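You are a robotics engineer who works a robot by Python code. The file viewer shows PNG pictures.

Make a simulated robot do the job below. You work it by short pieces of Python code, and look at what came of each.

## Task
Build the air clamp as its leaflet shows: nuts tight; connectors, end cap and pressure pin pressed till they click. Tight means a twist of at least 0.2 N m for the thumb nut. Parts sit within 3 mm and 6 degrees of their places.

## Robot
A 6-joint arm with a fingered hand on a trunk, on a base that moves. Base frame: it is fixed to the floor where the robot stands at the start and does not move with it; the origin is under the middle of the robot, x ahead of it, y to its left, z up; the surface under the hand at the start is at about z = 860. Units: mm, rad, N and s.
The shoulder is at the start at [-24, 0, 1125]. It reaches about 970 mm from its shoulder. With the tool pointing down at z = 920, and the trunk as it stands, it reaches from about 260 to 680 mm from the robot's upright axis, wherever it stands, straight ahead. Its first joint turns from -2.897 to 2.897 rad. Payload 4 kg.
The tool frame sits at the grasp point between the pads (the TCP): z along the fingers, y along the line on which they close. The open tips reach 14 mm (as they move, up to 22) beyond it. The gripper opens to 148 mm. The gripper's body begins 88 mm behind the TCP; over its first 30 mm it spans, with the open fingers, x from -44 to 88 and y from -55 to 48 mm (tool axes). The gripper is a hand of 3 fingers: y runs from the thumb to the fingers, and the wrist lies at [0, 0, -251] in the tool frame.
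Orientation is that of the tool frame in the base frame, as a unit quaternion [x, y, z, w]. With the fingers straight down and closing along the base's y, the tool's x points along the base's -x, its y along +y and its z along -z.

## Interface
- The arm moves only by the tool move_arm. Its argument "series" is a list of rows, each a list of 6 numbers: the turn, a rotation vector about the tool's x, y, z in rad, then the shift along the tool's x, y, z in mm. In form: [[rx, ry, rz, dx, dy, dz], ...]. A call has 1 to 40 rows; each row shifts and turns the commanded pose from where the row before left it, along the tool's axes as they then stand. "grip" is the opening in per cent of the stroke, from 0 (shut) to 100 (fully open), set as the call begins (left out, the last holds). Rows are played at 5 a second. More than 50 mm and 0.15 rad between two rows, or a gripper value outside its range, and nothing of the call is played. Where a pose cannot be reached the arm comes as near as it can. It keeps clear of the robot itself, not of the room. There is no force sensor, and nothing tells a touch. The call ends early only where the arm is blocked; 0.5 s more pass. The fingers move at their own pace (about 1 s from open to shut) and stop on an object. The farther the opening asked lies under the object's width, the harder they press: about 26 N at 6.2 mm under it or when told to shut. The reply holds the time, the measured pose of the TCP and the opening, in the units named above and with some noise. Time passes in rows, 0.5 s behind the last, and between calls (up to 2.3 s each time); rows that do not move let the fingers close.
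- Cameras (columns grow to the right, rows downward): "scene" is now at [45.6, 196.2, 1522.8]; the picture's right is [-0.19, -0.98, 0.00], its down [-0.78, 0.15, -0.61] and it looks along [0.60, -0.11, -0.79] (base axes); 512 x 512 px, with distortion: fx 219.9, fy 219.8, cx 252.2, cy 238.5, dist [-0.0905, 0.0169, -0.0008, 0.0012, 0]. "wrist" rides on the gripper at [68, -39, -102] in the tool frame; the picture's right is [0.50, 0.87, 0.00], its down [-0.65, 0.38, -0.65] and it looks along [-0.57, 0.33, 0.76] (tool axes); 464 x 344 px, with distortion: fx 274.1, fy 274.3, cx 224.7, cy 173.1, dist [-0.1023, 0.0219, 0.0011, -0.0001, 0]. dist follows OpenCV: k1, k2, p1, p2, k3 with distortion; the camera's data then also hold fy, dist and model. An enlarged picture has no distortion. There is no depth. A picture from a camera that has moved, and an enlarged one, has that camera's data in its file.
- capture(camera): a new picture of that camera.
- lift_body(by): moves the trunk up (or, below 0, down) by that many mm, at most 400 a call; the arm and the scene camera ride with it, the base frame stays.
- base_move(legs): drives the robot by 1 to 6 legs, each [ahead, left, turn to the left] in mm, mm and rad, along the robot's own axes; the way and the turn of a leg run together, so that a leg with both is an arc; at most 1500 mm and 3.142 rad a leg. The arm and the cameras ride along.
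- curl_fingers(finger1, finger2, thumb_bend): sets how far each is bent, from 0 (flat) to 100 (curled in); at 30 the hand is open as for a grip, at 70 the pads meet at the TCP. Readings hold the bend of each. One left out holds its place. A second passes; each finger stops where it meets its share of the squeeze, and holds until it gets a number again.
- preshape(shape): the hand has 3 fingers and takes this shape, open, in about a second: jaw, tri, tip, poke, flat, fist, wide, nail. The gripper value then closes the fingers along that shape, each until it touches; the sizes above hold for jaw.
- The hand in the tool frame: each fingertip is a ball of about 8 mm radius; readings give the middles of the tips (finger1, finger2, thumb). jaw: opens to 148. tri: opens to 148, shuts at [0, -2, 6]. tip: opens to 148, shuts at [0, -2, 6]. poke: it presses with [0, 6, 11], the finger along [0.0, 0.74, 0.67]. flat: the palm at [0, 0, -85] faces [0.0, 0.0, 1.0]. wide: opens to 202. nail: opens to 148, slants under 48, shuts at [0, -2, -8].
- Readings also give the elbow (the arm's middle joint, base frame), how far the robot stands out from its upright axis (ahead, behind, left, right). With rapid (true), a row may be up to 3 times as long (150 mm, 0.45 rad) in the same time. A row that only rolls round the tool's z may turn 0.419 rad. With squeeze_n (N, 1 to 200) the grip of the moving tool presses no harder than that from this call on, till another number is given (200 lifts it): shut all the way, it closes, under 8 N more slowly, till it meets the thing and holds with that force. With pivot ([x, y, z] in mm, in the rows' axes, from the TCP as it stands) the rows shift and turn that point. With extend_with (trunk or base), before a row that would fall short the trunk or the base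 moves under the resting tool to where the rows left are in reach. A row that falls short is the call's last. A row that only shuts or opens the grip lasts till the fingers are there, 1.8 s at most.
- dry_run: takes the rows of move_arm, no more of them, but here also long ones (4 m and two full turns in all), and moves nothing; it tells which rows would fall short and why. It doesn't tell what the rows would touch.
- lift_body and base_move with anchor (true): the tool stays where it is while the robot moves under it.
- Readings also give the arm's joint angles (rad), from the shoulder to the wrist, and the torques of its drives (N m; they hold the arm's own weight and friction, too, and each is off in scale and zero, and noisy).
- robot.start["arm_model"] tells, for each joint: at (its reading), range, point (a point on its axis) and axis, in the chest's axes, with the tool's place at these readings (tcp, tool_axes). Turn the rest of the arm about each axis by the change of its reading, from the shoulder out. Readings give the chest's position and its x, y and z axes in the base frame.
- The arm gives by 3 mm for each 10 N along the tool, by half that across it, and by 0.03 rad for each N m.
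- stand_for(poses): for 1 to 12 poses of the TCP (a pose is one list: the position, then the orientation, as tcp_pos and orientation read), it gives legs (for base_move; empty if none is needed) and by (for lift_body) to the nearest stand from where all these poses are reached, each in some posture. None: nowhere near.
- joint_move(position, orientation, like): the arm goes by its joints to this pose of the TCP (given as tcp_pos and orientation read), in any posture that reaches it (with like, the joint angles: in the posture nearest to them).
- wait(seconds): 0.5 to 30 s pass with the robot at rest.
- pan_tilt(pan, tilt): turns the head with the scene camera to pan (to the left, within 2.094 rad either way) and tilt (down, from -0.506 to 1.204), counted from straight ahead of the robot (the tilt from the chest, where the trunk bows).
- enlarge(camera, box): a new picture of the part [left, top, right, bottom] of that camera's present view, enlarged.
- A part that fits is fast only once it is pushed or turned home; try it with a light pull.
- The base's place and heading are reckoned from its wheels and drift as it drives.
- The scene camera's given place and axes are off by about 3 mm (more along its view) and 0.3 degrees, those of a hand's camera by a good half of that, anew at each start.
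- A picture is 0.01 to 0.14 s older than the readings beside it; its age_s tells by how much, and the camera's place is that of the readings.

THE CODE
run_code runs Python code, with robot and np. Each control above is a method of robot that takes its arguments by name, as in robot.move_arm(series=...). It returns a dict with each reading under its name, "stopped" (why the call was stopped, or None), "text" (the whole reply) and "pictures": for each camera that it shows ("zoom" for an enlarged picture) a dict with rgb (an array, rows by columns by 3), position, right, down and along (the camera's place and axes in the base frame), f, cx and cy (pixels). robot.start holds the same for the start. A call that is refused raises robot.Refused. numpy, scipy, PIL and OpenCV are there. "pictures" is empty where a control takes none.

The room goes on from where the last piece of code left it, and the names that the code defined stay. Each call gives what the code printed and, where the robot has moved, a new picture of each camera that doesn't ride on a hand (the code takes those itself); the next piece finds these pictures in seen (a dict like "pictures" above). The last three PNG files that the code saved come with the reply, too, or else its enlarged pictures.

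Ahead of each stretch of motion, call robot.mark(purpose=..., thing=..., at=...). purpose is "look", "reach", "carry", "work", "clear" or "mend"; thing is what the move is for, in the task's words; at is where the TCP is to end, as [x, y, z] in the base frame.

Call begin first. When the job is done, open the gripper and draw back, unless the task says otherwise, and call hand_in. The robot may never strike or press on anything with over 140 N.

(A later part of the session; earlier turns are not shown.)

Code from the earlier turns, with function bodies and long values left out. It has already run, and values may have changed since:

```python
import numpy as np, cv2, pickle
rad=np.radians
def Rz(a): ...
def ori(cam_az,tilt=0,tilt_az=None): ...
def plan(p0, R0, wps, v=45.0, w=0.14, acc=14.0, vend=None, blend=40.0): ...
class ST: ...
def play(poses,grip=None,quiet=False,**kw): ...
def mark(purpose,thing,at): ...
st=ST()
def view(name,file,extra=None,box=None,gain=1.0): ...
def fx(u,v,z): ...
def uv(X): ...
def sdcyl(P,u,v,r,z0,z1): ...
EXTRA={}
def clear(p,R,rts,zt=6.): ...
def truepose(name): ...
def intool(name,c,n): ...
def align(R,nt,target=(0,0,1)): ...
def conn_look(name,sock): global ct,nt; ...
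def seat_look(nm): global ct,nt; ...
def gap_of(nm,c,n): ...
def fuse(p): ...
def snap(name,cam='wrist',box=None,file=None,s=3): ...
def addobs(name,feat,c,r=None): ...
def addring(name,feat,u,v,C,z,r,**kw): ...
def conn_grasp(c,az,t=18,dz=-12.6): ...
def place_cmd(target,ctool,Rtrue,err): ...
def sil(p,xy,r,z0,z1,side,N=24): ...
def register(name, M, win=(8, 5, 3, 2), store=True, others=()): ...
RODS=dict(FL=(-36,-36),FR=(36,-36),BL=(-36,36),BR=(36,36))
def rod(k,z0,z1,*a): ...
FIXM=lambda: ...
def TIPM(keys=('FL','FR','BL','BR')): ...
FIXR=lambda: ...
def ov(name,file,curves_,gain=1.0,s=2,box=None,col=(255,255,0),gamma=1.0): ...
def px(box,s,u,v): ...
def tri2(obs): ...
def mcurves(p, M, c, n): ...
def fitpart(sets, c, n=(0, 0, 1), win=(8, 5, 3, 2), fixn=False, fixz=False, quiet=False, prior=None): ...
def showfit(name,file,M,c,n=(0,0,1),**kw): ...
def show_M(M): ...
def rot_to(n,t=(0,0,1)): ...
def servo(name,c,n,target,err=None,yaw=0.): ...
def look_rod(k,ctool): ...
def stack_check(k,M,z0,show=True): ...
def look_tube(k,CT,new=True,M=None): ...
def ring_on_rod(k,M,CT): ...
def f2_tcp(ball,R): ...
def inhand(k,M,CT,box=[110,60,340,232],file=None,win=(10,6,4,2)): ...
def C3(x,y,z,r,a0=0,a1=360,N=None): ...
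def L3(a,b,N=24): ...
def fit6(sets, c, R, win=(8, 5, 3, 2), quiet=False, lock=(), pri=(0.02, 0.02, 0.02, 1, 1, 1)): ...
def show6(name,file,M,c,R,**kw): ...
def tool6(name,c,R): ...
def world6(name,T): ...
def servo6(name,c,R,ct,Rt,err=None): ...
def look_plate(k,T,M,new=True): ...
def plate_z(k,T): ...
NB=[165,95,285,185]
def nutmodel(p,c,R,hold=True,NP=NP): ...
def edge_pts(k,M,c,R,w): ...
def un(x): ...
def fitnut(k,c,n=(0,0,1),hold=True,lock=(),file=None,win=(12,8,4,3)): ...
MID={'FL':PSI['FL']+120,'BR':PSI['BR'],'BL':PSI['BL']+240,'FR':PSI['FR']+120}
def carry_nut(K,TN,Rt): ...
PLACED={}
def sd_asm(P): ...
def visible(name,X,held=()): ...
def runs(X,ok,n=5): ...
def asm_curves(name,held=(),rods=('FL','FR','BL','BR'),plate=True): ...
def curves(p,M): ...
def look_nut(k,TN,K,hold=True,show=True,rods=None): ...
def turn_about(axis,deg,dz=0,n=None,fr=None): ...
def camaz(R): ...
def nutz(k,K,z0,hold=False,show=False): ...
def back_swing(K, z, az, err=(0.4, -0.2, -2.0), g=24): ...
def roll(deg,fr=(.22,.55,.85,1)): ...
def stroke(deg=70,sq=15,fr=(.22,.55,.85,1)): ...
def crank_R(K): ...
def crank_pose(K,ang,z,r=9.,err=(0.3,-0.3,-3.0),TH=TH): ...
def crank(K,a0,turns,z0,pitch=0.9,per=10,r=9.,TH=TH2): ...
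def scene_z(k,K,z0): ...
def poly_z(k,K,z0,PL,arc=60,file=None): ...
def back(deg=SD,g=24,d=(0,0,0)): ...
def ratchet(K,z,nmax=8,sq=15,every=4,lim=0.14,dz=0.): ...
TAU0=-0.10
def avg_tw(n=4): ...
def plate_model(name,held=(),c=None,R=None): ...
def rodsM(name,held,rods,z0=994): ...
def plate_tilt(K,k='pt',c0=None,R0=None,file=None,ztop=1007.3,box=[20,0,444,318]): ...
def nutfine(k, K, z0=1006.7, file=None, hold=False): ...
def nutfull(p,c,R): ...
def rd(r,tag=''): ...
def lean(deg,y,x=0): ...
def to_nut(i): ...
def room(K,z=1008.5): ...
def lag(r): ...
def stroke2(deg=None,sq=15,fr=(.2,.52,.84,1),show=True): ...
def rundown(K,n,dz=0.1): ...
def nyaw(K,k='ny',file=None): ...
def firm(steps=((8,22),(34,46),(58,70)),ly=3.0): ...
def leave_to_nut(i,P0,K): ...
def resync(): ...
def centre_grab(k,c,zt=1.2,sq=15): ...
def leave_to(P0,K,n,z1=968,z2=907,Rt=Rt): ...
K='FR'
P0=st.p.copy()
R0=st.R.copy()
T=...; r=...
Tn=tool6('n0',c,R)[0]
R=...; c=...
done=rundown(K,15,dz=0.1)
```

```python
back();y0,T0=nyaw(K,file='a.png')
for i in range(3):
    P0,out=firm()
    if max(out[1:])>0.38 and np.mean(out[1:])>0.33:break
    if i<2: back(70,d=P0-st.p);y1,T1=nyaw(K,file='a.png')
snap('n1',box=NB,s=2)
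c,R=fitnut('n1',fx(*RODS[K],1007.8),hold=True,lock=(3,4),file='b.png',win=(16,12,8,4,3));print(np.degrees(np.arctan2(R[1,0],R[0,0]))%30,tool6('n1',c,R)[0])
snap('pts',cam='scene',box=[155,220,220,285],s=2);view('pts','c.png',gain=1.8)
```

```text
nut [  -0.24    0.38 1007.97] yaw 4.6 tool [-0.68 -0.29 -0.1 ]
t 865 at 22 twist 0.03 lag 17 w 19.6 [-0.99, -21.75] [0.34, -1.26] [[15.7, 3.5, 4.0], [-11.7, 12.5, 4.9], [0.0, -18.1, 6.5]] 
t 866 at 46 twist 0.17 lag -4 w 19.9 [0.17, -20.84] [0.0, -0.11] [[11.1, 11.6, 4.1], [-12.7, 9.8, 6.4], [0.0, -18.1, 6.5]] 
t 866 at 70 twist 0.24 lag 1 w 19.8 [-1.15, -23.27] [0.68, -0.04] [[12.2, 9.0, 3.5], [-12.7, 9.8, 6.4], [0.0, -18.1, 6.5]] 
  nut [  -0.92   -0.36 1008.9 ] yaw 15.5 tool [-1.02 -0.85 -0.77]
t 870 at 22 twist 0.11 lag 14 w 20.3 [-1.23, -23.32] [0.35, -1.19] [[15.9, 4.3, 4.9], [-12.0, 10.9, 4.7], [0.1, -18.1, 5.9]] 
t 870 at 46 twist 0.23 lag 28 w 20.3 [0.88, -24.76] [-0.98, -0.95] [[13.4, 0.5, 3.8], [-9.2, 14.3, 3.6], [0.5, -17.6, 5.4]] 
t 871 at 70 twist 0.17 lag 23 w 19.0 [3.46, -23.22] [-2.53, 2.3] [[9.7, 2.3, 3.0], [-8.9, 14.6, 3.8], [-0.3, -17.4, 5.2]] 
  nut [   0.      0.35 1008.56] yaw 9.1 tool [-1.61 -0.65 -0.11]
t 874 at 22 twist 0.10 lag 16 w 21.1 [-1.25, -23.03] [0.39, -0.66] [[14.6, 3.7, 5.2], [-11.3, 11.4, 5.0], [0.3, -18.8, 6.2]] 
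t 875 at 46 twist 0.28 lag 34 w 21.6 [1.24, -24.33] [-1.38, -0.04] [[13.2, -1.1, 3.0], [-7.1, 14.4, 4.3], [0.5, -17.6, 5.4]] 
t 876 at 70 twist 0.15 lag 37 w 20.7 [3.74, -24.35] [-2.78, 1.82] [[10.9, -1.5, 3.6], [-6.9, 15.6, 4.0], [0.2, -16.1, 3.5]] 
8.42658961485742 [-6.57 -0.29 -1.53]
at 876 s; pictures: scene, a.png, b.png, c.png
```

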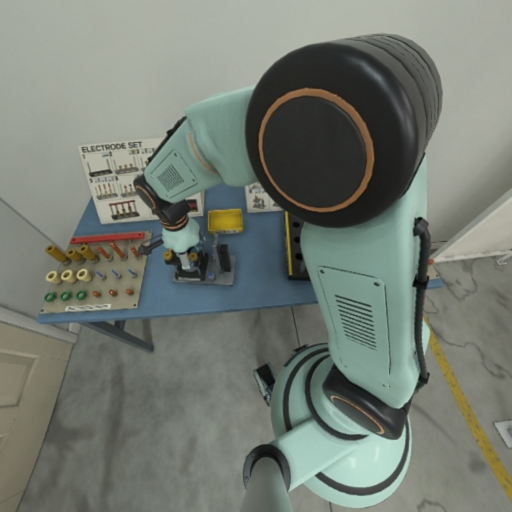

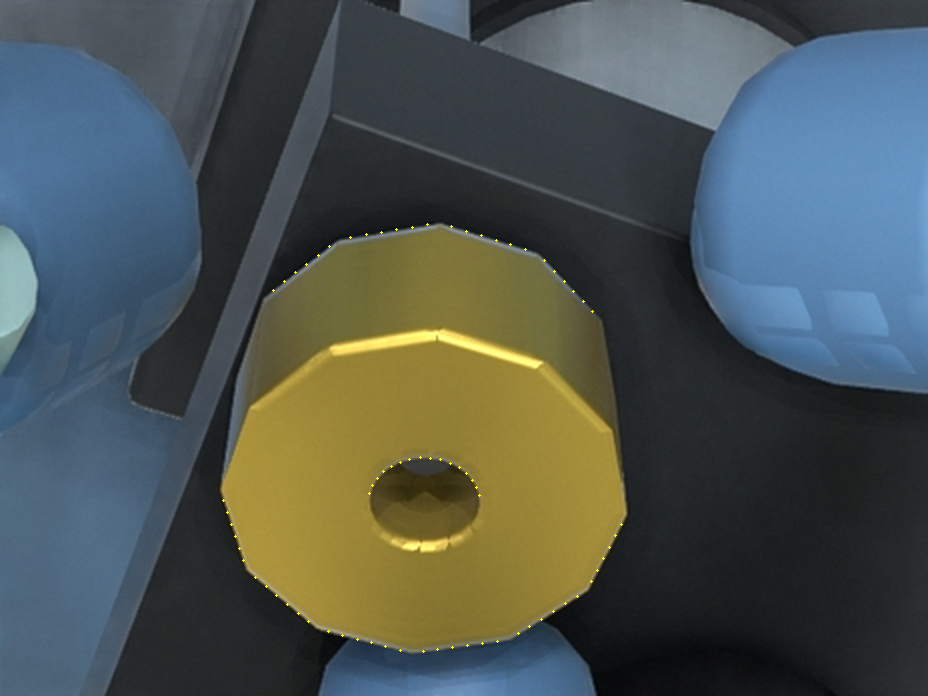

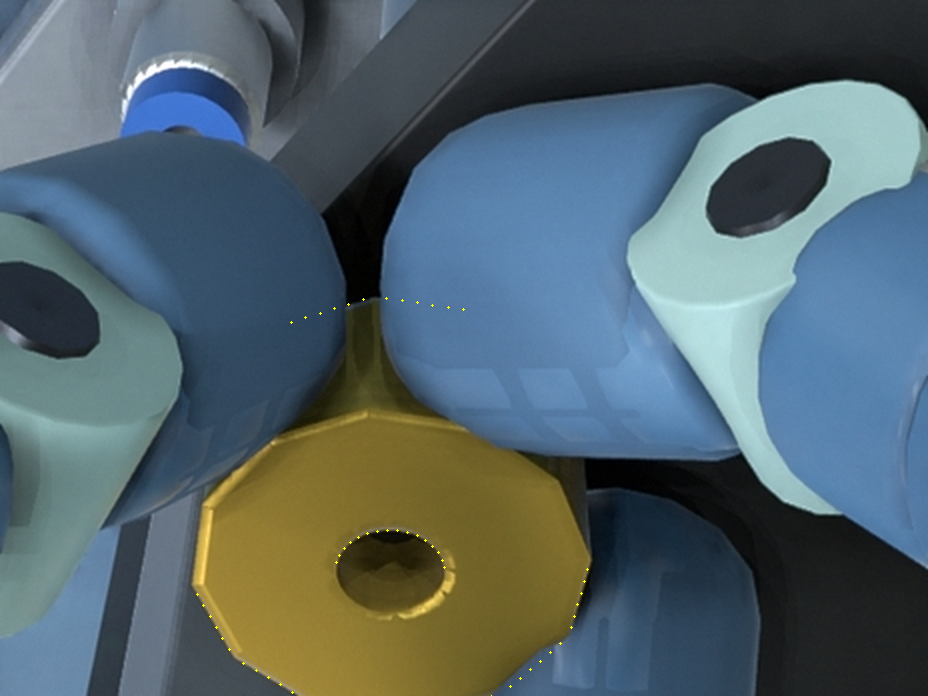

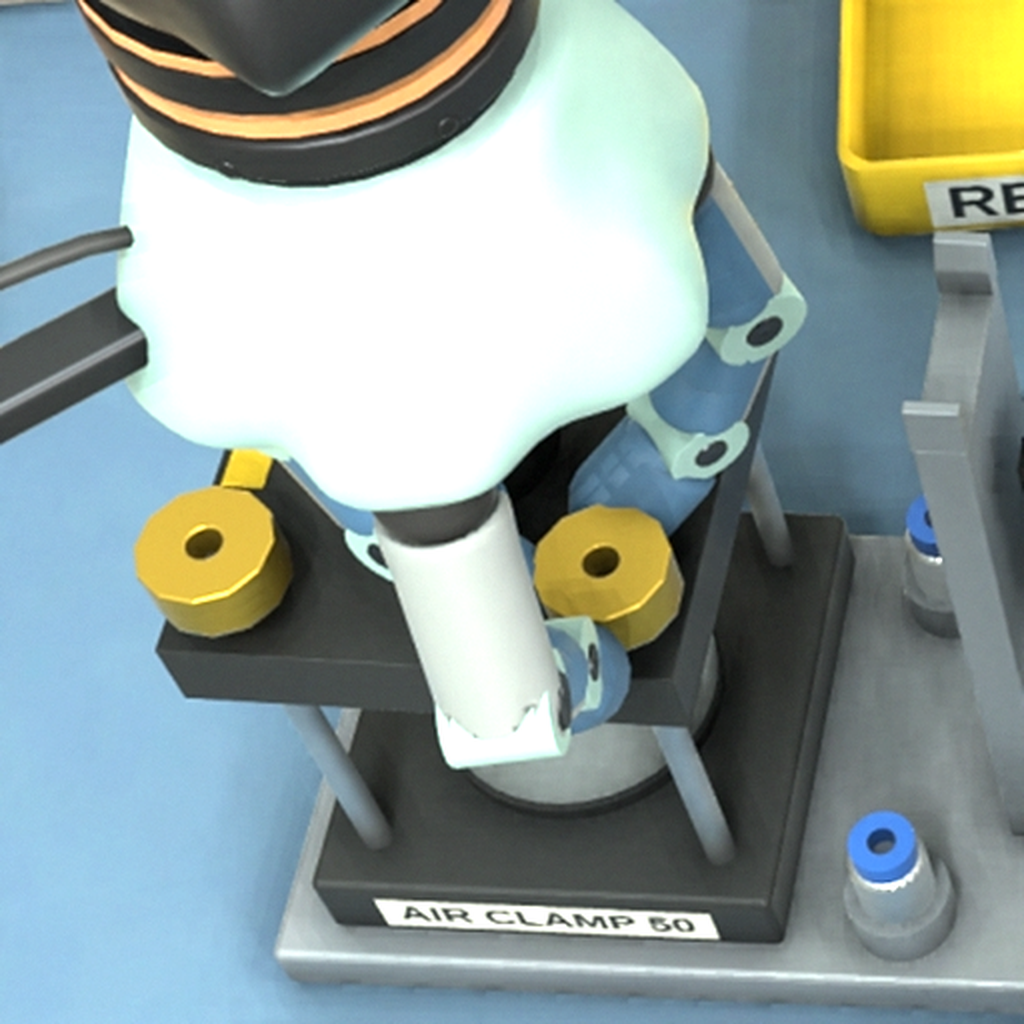

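```python
def firm(steps=((8,22),(34,46),(58,70)),ly=3.0,lx=-5.0,d=(0,0,0),stop=0.42):
    P0=st.p+np.array(d,float);R0=st.R.copy();out=[]
    def L(deg):
        R=R0@Rz(rad(deg));return (P0+R@np.array([lx*min(1,deg/46),ly*min(1,deg/15),0]),R)
    for i,s in enumerate(steps):
        r=play(([(P0,R0)]*2 if i==0 else [])+[L(d_) for d_ in s],quiet=True,**(dict(grip=0,squeeze_n=200) if i==0 else {}));t=r['joint torques']
        print('t %.0f at %d twist %.2f lag %.0f w %.1f'%(r['time'],s[-1],t[6]-TAU0,lag(r),r['width']),t[:2],t[4:6],r['fingertips'],r['stopped'] or '');out.append(t[6]-TAU0)
        if out[-1]>stop:break
    return P0,out
back(70,d=P0-st.p);y1,T1=nyaw(K,file='a.png')
d=st.R@((T1-[0.5,0.6,0.5])*[.9,.9,.5]);print(d)
P0,out=firm(d=d)
snap('n1',box=NB,s=2)
c,R=fitnut('n1',fx(*RODS[K],1007.8),hold=True,lock=(3,4),file='b.png',win=(16,12,8,4,3));print(np.degrees(np.arctan2(R[1,0],R[0,0]))%30,tool6('n1',c,R)[0])
```

```text
nut [  -0.56    0.65 1008.55] yaw 9.1 tool [-0.63  0.52 -1.01]
[ 0.96 -0.34  0.75]
Traceback (most recent call last):
  File "code252", line 12, in <module>
    P0,out=firm(d=d)
           ~~~~^^^^^
  File "code252", line 6, in firm
    r=play(([(P0,R0)]*2 if i==0 else [])+[L(d_) for d_ in s],quiet=True,**(dict(grip=0,squeeze_n=200) if i==0 else {}));t=r['joint torques']
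Refused: row 4 steps farther than a row can; nothing moved
at 877 s; pictures: scene, a.png
```

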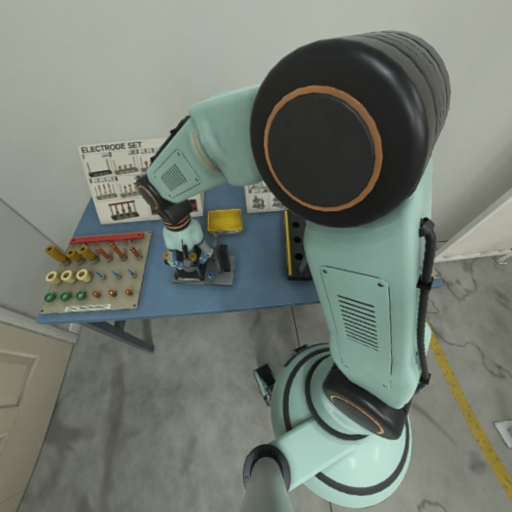

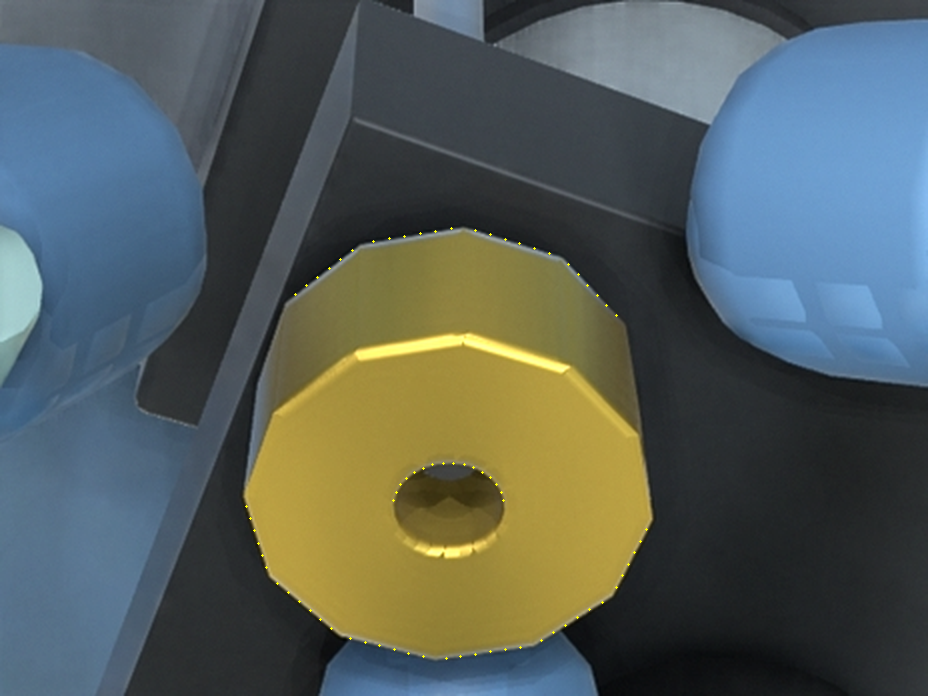

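```python
FS=((6,14,22),(30,38,46),(54,62,70))
P0,out=firm(FS,d=d*[1,1,0])
snap('n1',box=NB,s=2)
c,R=fitnut('n1',fx(*RODS[K],1007.8),hold=True,lock=(3,4),file='b.png',win=(16,12,8,4,3));print(np.degrees(np.arctan2(R[1,0],R[0,0]))%30,tool6('n1',c,R)[0])
```

```text
t 879 at 22 twist 0.02 lag 10 w 20.6 [-0.66, -22.58] [-0.13, -1.14] [[17.1, 6.1, 5.8], [-11.2, 9.3, 4.3], [-0.1, -17.8, 6.1]] 
t 880 at 46 twist 0.44 lag 28 w 20.8 [0.28, -23.08] [-0.18, -1.03] [[20.3, 1.4, 4.4], [-7.1, 12.6, 2.6], [0.0, -16.6, 4.8]] 
8.360972604424152 [ 4.11 -0.94 -1.76]
at 880 s; pictures: scene, b.png
```

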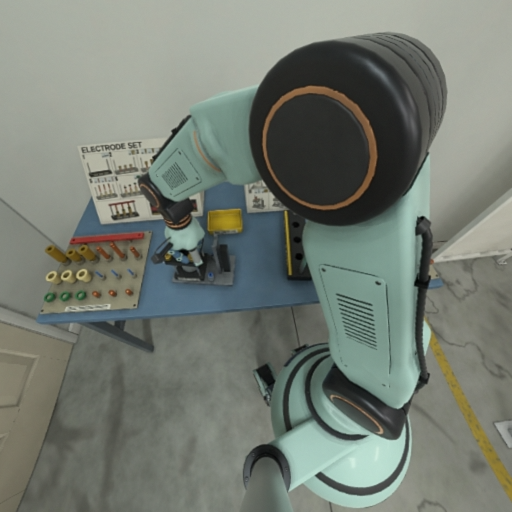

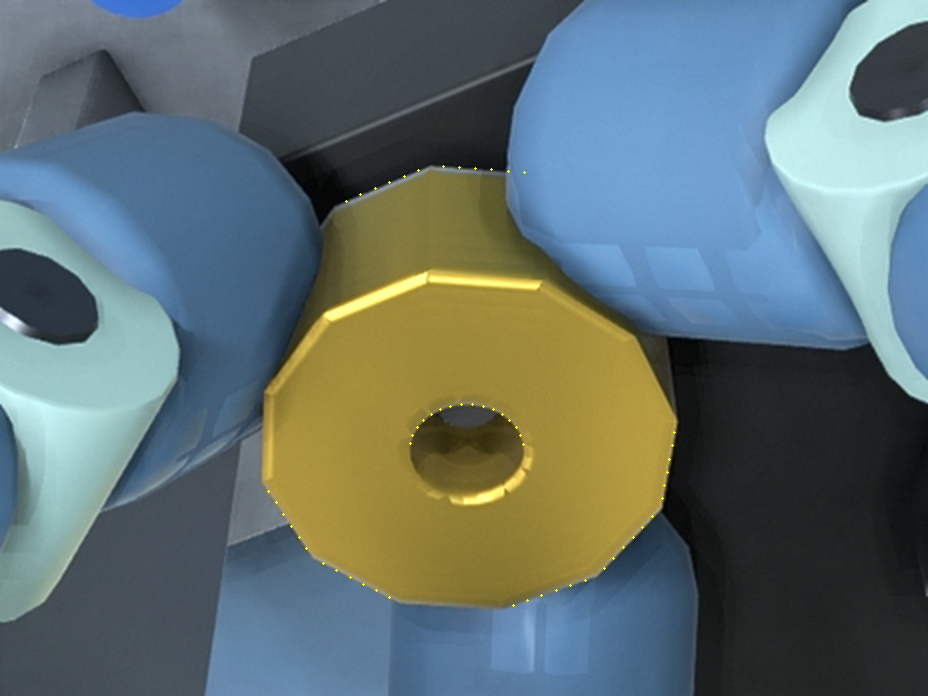

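```python
PLACED['FR']=lambda P: sdcyl(P,36,-36,12.5,987,1008.5);EXTRA['nutFR']=PLACED['FR']
def hop(P0,K0,K1,z=1012.5,az=None):
    R0=st.R.copy();R1=ori(MID[K1]+35.9 if az is None else az);p1=fx(*RODS[K1],z)
    wps=[(np.r_[P0[:2],1080],R0),(np.r_[p1[:2],1082],R1),(p1,R1)]
    poses=[(P0,R0),(P0,R0)]+plan(P0,R0,wps,v=30,acc=11,vend=6,blend=22)
    cl=[[c for c in clear(p_,R_,27) if c[0] not in (K0,'nut'+K0,K1,'nut'+K1)][0] for p_,R_ in poses];print(len(poses),[c[1][0] for c in cl],cl[-1])
    return poses,min(c[1][0] for c in cl)
poses,m=hop(P0,'FR','FL')
if m>2:
    K='FL';mark('reach','thumb nut',poses[-1][0]);play(poses,grip=26,squeeze_n=15)
    y0,T0=nyaw(K,file='a.png')
```

```text
16 [12.8, 12.8, 15.0, 22.4, 24.1, 27.4, 26.4, 23.6, 20.1, 19.3, 20.9, 14.3, 5.3, 4.6, 3.4, 2.9] ('prod', (2.9, 'f'))
t 883.7 tcp [ 469.6  436.4 1012.4] err [ 0.6  -0.63 -0.1 ] rot err deg [-0.18  0.44 -0.55] w 38.6 stopped None
  tips [[23.3, 13.5, 5.7], [-23.9, 14.5, 5.9], [0.9, -27.1, 6.4]] q [-0.557, 0.414, 0.0, 1.655, -0.08, 0.969, 1.227] tau [-0.83, -24.0, -0.49, -5.19, -0.08, 0.09, -0.2]
  nut [  -0.99    0.93 1008.95] yaw 29.2 tool [0.85 1.09 3.69]
at 884 s; pictures: scene, a.png
```

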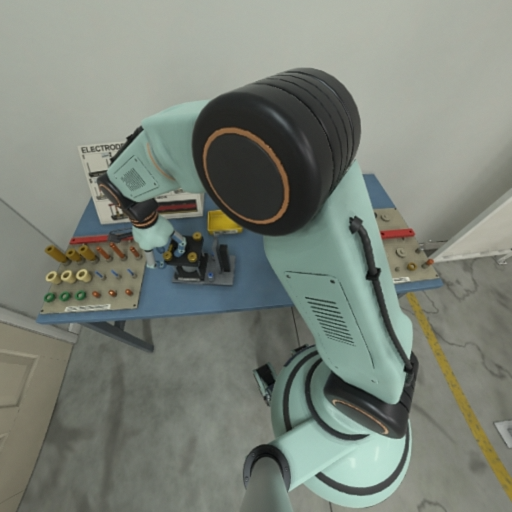

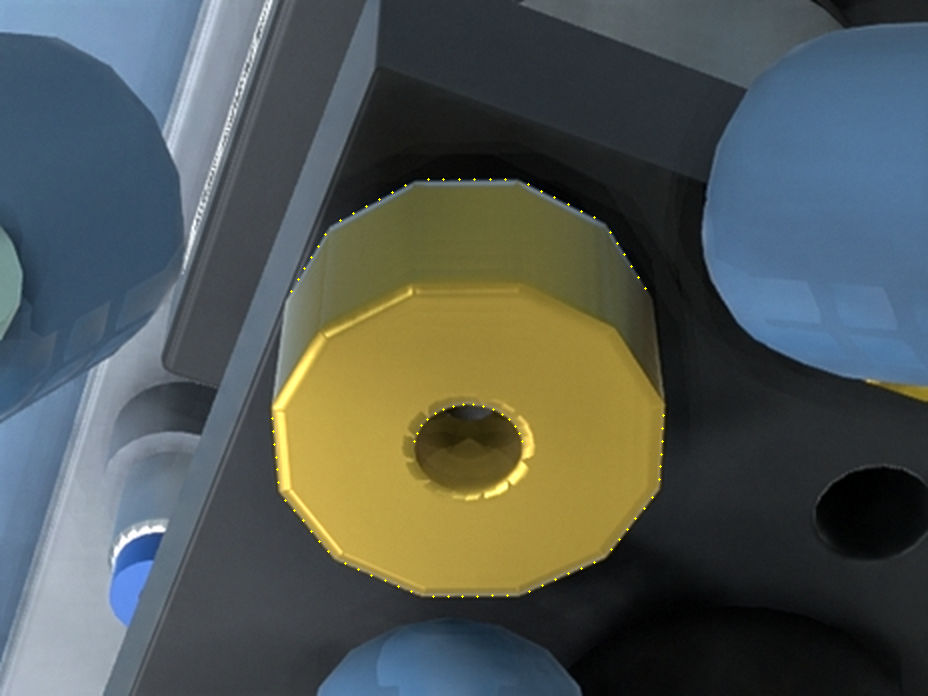

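```python
mark('work','thumb nut',st.p)
d=st.R@((T0-[0.5,0.6,0.8])*[.9,.9,.9])
P0,out=firm(FS,d=d,stop=0.40)
snap('n1',box=NB,s=2)
c,R=fitnut('n1',fx(*RODS[K],1007.8),hold=True,lock=(3,4),file='b.png',win=(16,12,8,4,3));print(np.degrees(np.arctan2(R[1,0],R[0,0]))%30,tool6('n1',c,R)[0])
```

```text
t 885 at 22 twist 0.07 lag 2 w 20.2 [0.65, -24.47] [-1.13, 1.05] [[15.8, 8.6, 5.0], [-13.3, 8.8, 3.6], [0.0, -16.9, 6.0]] 
t 886 at 46 twist -0.02 lag 3 w 19.7 [-0.21, -23.88] [-0.62, 2.6] [[16.9, 8.2, 5.2], [-12.5, 8.0, 4.0], [0.0, -16.9, 6.0]] 
t 887 at 70 twist 0.02 lag 3 w 19.7 [-0.92, -24.38] [0.46, 2.82] [[16.9, 8.2, 5.2], [-12.5, 8.0, 4.0], [0.0, -16.9, 6.0]] 
24.889839125294397 [0.63 0.02 3.07]
at 887 s; pictures: scene, b.png
```

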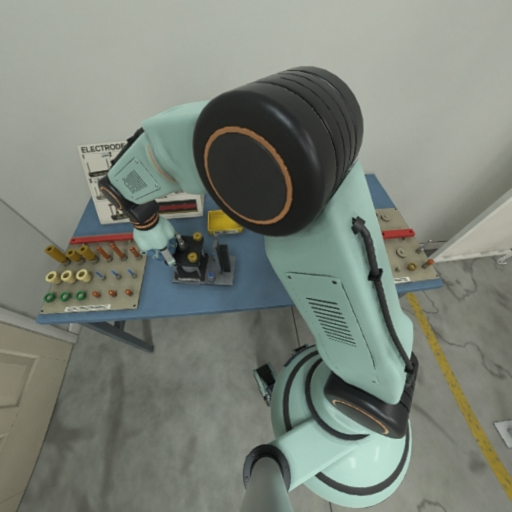

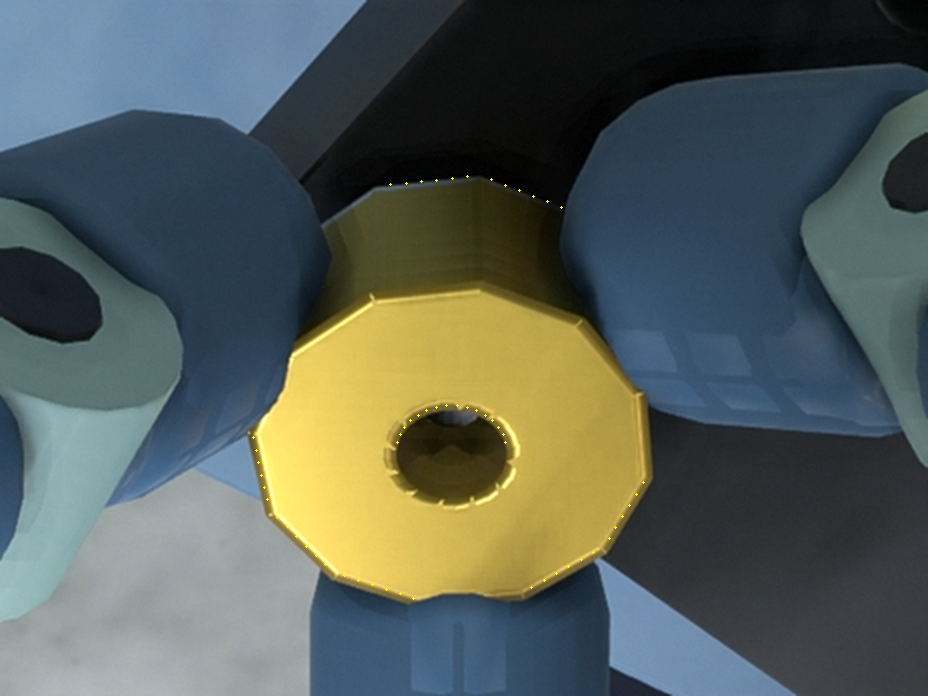

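```python
back(70,d=P0-st.p)
done=rundown(K,4,dz=0.1);print(done)
if done:
    back();y0,T0=nyaw(K,file='a.png')
    d=st.R@((T0-[0.5,0.6,0.8])*[.8,.8,.6])
    P0,out=firm(FS,d=d,lx=-3.5,stop=0.40)
snap('n1',box=NB,s=2)
c,R=fitnut('n1',fx(*RODS[K],1007.8),hold=True,lock=(3,4),file='b.png',win=(16,12,8,4,3));print(np.degrees(np.arctan2(R[1,0],R[0,0]))%30,tool6('n1',c,R)[0])
```

```text
t 890 twist -0.08 lag 3 w 20.7 [-1.49, -26.18] [0.39, 0.4] 
t 894 twist 0.18 lag 8 w 21.1 [-0.93, -25.36] [-0.23, 0.16] 
t 899 twist 0.26 lag 21 w 20.7 [-1.5, -24.13] [0.59, 1.02] 
True
  nut [  -0.35    0.91 1008.21] yaw 15.4 tool [-0.08  1.56  2.09]
t 902 at 22 twist 0.08 lag 13 w 20.4 [0.06, -25.62] [-0.97, 0.17] [[17.9, 5.0, 4.6], [-12.0, 10.5, 3.4], [-0.2, -18.2, 5.7]] 
t 903 at 46 twist 0.37 lag 19 w 20.2 [0.08, -26.02] [-0.46, 0.65] [[19.3, 3.3, 6.2], [-9.1, 10.0, 4.3], [0.5, -17.8, 4.6]] 
t 904 at 70 twist 0.55 lag 16 w 20.3 [-0.67, -24.57] [0.5, 1.46] [[19.4, 4.1, 6.2], [-9.6, 9.1, 3.0], [-0.5, -15.7, 4.8]] 
6.570785748974689 [ 2.19 -0.54  2.12]
at 904 s; pictures: scene, a.png, b.png
```

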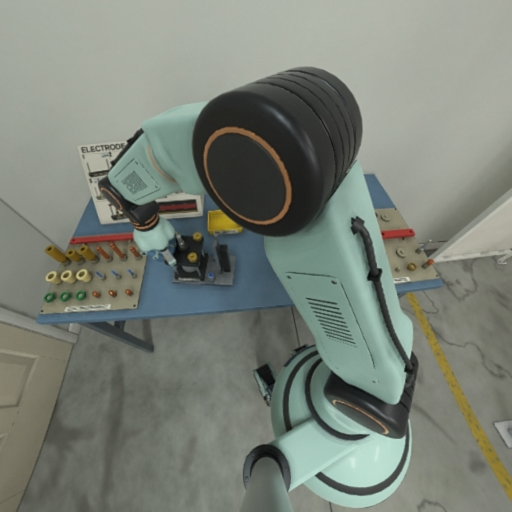

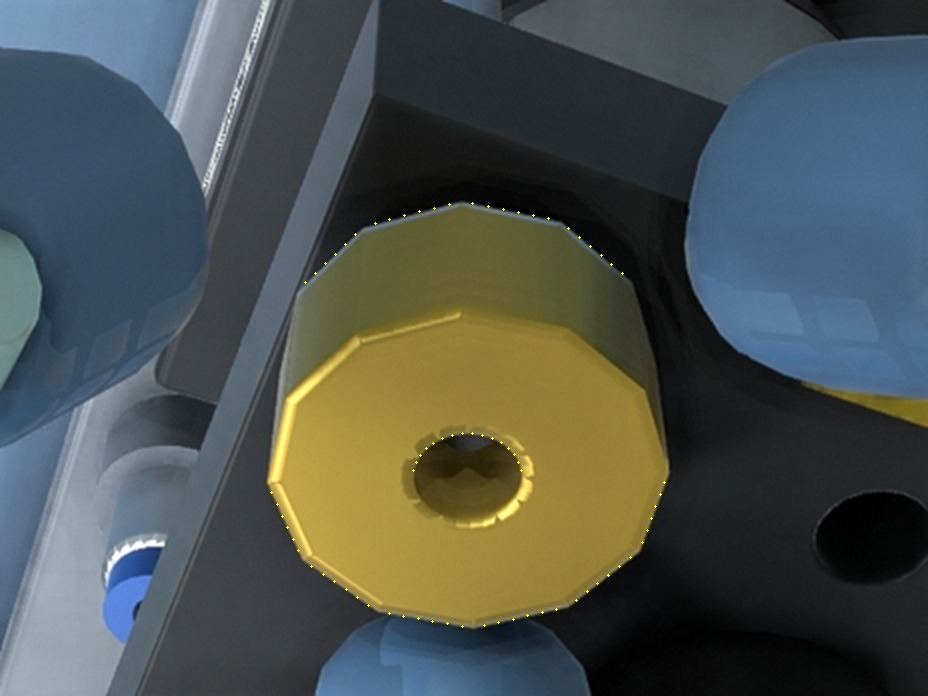

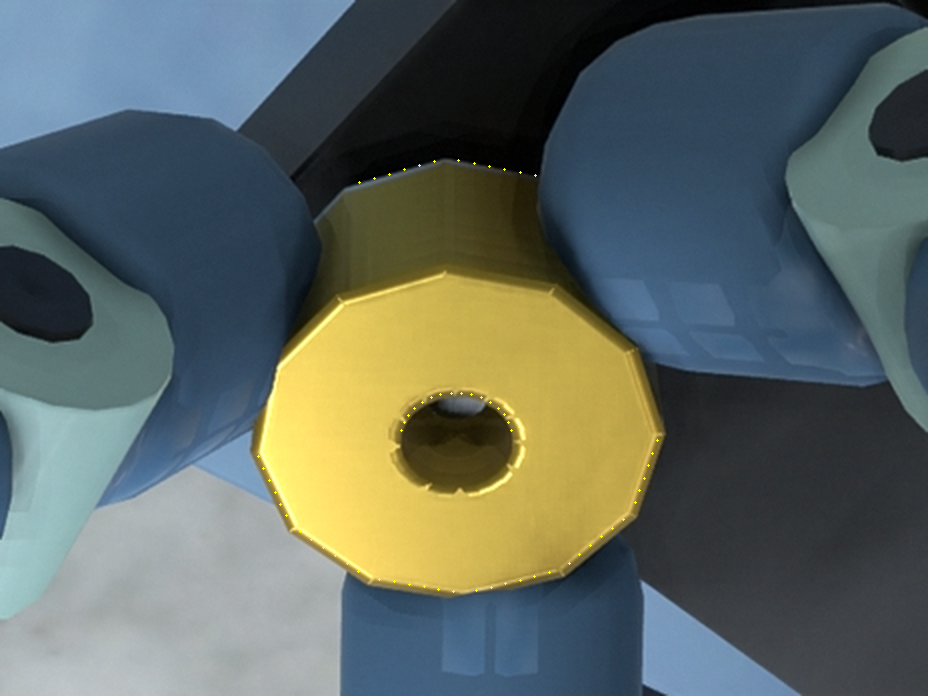

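```python
def recheck(K1,P0,K0,stop=0.36):
    global K
    poses,m=hop(P0,K0,K1,z=1011.5,az=MID[K1]+32)
    assert m>2
    K=K1;mark('reach','thumb nut',poses[-1][0]);play(poses,grip=26,squeeze_n=15)
    resync();y0,T0=nyaw(K,file='a.png')
    mark('work','thumb nut',st.p)
    d=st.R@((T0-[0.5,0.6,0.8])*[.9,.9,.9])
    P0,out=firm(((6,14,22),(30,38),(46,54),(60,66)),d=d,lx=-3.5,stop=stop)
    snap('n1',box=NB,s=2)
    c,R=fitnut('n1',fx(*RODS[K],1007.8),hold=True,lock=(3,4),file='b.png',win=(16,12,8,4,3));print('yaw %.1f -> %.1f'%(y0,np.degrees(np.arctan2(R[1,0],R[0,0]))%30),tool6('n1',c,R)[0])
    return P0,out
P0,out=recheck('BL',P0,'FL')
```

```text
22 [1.6, 1.6, 5.3, 6.9, 15.7, 23.6, 26.3, 27.1, 20.6, 16.0, 14.2, 14.6, 17.2, 22.4, 29.3, 27.9, 25.7, 17.4, 8.6, 8.1, 6.6, 4.5] ('boss', (4.5, 'f'))
Traceback (most recent call last):
  File "code257", line 13, in <module>
    P0,out=recheck('BL',P0,'FL')
           ~~~~~~~^^^^^^^^^^^^^^
  File "code257", line 4, in recheck
    assert m>2
           ^^^
AssertionError
at 904 s; pictures: none, as the robot has not moved
```

```python
def hop(P0,K0,K1,z=1012.5,az=None):
    R0=st.R.copy();R1=ori(MID[K1]+35.9 if az is None else az);p1=fx(*RODS[K1],z)
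    Rm=ori(np.clip(camaz(R0)%360,MID[K0]-24,MID[K0]+24))
    wps=[(np.r_[P0[:2],1080],Rm),(np.r_[p1[:2],1082],R1),(p1,R1)]
    poses=[(P0,R0),(P0,R0)]+plan(P0,R0,wps,v=30,acc=11,vend=6,blend=22)
    cl=[[c for c in clear(p_,R_,27) if c[0] not in (K0,'nut'+K0,K1,'nut'+K1)][0] for p_,R_ in poses];print(len(poses),[c[1][0] for c in cl],cl[-1])
    return poses,min(c[1][0] for c in cl[2:])
P0,out=recheck('BL',P0,'FL')
```

```text
21 [1.6, 1.6, 6.3, 10.3, 18.9, 26.9, 30.0, 22.9, 17.2, 14.4, 14.3, 16.5, 21.6, 28.6, 27.7, 25.4, 17.0, 8.6, 8.1, 6.5, 4.5] ('boss', (4.5, 'f'))
t 909.0 tcp [ 540.2  426.7 1010.8] err [-0.28 -1.73 -0.7 ] rot err deg [-0.09  0.07 -0.32] w 38.2 stopped None
  tips [[24.7, 13.1, 5.5], [-24.0, 14.1, 5.9], [0.1, -27.4, 5.7]] q [-0.445, 0.508, 0.0, 1.482, -0.066, 1.035, 0.648] tau [-1.14, -25.63, -0.56, -5.28, -0.09, 0.13, -0.07]
resync [-0.28 -1.73 -0.7 ] [-0.09  0.07 -0.32]
  nut [  -0.41    0.75 1008.65] yaw 5.5 tool [1.14 1.07 2.73]
t 910 at 22 twist 0.10 lag 7 w 20.1 [-0.12, -28.64] [-0.81, -0.59] [[16.8, 7.3, 5.7], [-12.5, 9.4, 5.5], [-0.2, -17.8, 4.8]] 
t 911 at 38 twist 0.27 lag 17 w 19.7 [0.38, -28.69] [-0.65, 0.08] [[19.4, 4.4, 5.9], [-8.9, 9.8, 3.8], [-0.2, -17.8, 4.8]] 
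t 912 at 54 twist 0.36 lag 17 w 19.7 [2.0, -26.98] [-1.25, 0.94] [[18.6, 2.9, 6.2], [-9.8, 9.2, 4.5], [-0.2, -17.8, 4.8]] 
t 913 at 66 twist 0.46 lag 9 w 20.2 [1.34, -27.01] [-1.0, 1.27] [[19.0, 5.1, 6.1], [-11.7, 7.6, 4.4], [-0.2, -17.8, 4.8]] 
yaw 5.5 -> 4.5 [ 2.53 -1.06  1.91]
at 913 s; pictures: scene, a.png, b.png
```

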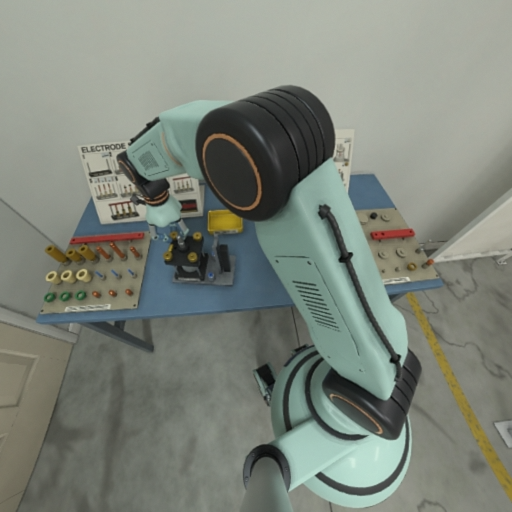

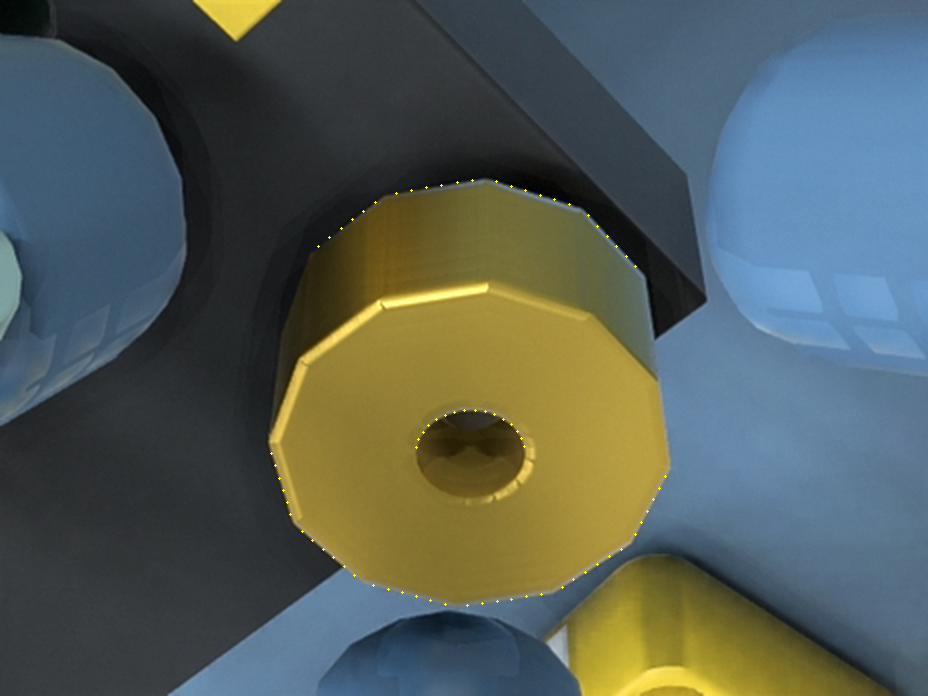

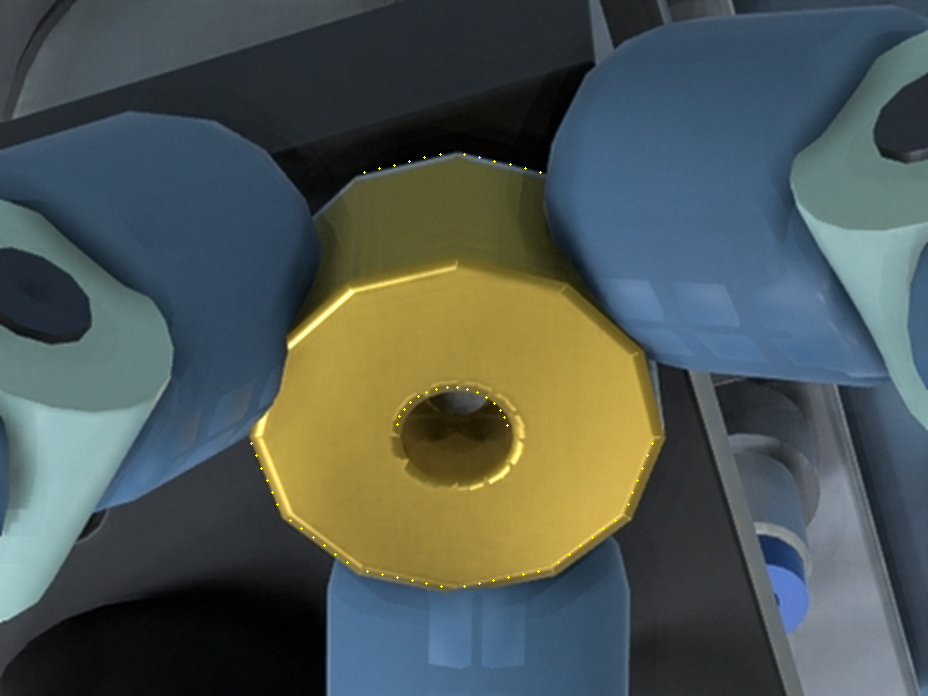

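```python
P0,out=recheck('BR',P0,'BL',stop=0.34)
```

```text
21 [3.0, 3.0, 7.1, 11.0, 20.0, 27.7, 30.8, 23.5, 17.7, 14.6, 14.4, 16.5, 21.5, 28.4, 28.2, 25.7, 17.3, 9.1, 8.7, 7.1, 5.3] ('boss', (5.3, 'f'))
t 917.7 tcp [ 530.8  358.1 1013. ] err [-1.08  1.16  1.5 ] rot err deg [-0.06  0.15 -0.3 ] w 39.5 stopped None
  tips [[24.1, 13.9, 6.2], [-24.3, 13.4, 6.6], [-0.9, -27.3, 5.8]] q [-0.358, 0.375, 0.0, 1.702, -0.056, 0.942, 0.035] tau [-0.07, -22.64, -0.57, -5.41, -0.01, 0.09, -0.18]
resync [-1.08  1.16  1.5 ] [-0.06  0.15 -0.3 ]
  nut [  -0.21    0.23 1009.12] yaw 2.9 tool [-2.05  0.1   3.92]
t 919 at 22 twist -0.09 lag 2 w 20.9 [-0.86, -24.13] [-0.03, -0.46] [[17.9, 9.6, 6.4], [-13.2, 8.5, 6.1], [0.0, -21.4, 7.2]] 
t 920 at 38 twist 0.22 lag 10 w 20.9 [-1.8, -23.93] [0.97, -0.66] [[15.9, 9.7, 6.2], [-6.8, 8.8, 4.2], [0.3, -18.6, 5.7]] 
t 921 at 54 twist 0.49 lag 25 w 21.4 [-2.72, -24.5] [1.83, -1.19] [[20.3, 6.6, 5.2], [-3.5, 8.6, 2.8], [0.3, -18.6, 5.7]] 
yaw 2.9 -> 2.6 [ 6.77 -4.31  0.64]
at 921 s; pictures: scene, a.png, b.png
```

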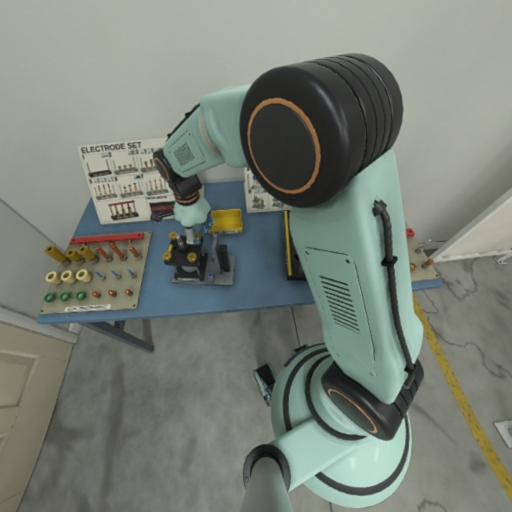

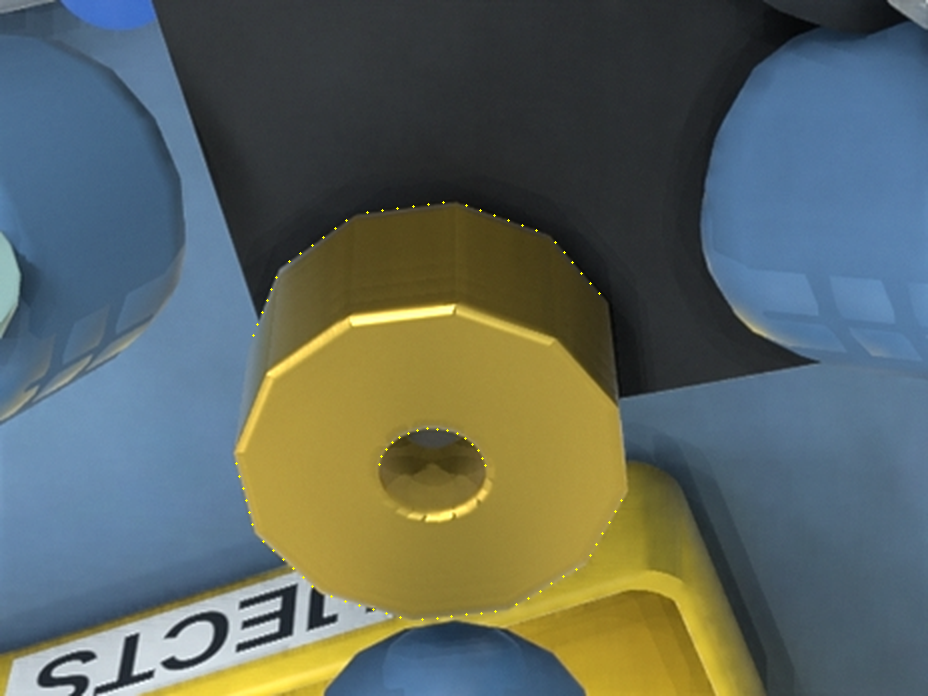

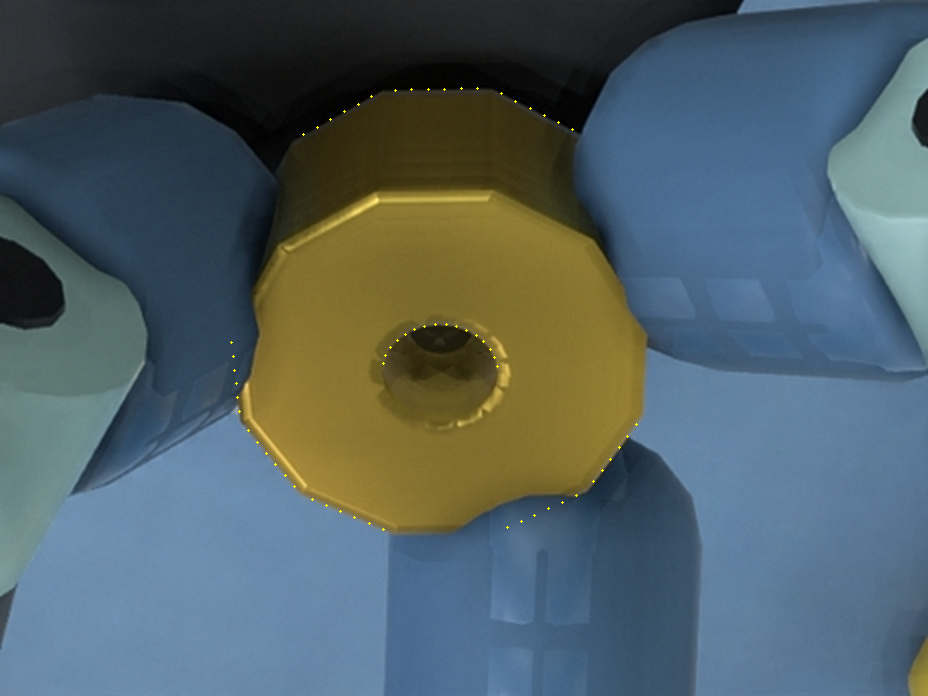

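```python
P0,out=recheck('FR',P0,'BR',stop=0.33)
```

```text
21 [10.1, 10.1, 14.3, 16.4, 21.9, 28.6, 31.4, 24.0, 18.0, 14.7, 14.3, 16.3, 21.2, 28.1, 27.7, 25.1, 16.4, 8.7, 8.4, 6.7, 4.9] ('boss', (4.9, 'f'))
t 925.5 tcp [ 461.3  365.1 1010.3] err [ 0.9  -0.44 -1.2 ] rot err deg [ 0.02  0.11 -0.18] w 39.1 stopped None
  tips [[23.8, 14.3, 6.2], [-23.8, 14.2, 6.6], [-0.2, -26.8, 6.0]] q [-0.469, 0.276, 0.0, 1.883, -0.079, 0.866, -0.363] tau [-0.43, -19.81, -0.68, -5.28, -0.11, 0.14, -0.14]
resync [ 0.9  -0.44 -1.2 ] [ 0.02  0.11 -0.18]
  nut [  -0.22    1.19 1008.85] yaw 9.5 tool [0.35 0.55 1.5 ]
t 928 at 22 twist 0.11 lag 14 w 21.2 [-1.91, -24.8] [0.67, -1.23] [[17.2, 5.4, 4.7], [-10.2, 10.6, 5.4], [0.3, -16.4, 5.4]] 
t 929 at 38 twist 0.48 lag 24 w 21.6 [-0.33, -24.76] [-0.17, -1.14] [[20.3, 3.5, 5.3], [-7.3, 12.0, 3.7], [0.3, -16.4, 5.4]] 
yaw 9.5 -> 8.2 [ 3.66 -0.41 -0.12]
at 929 s; pictures: scene, a.png, b.png
```

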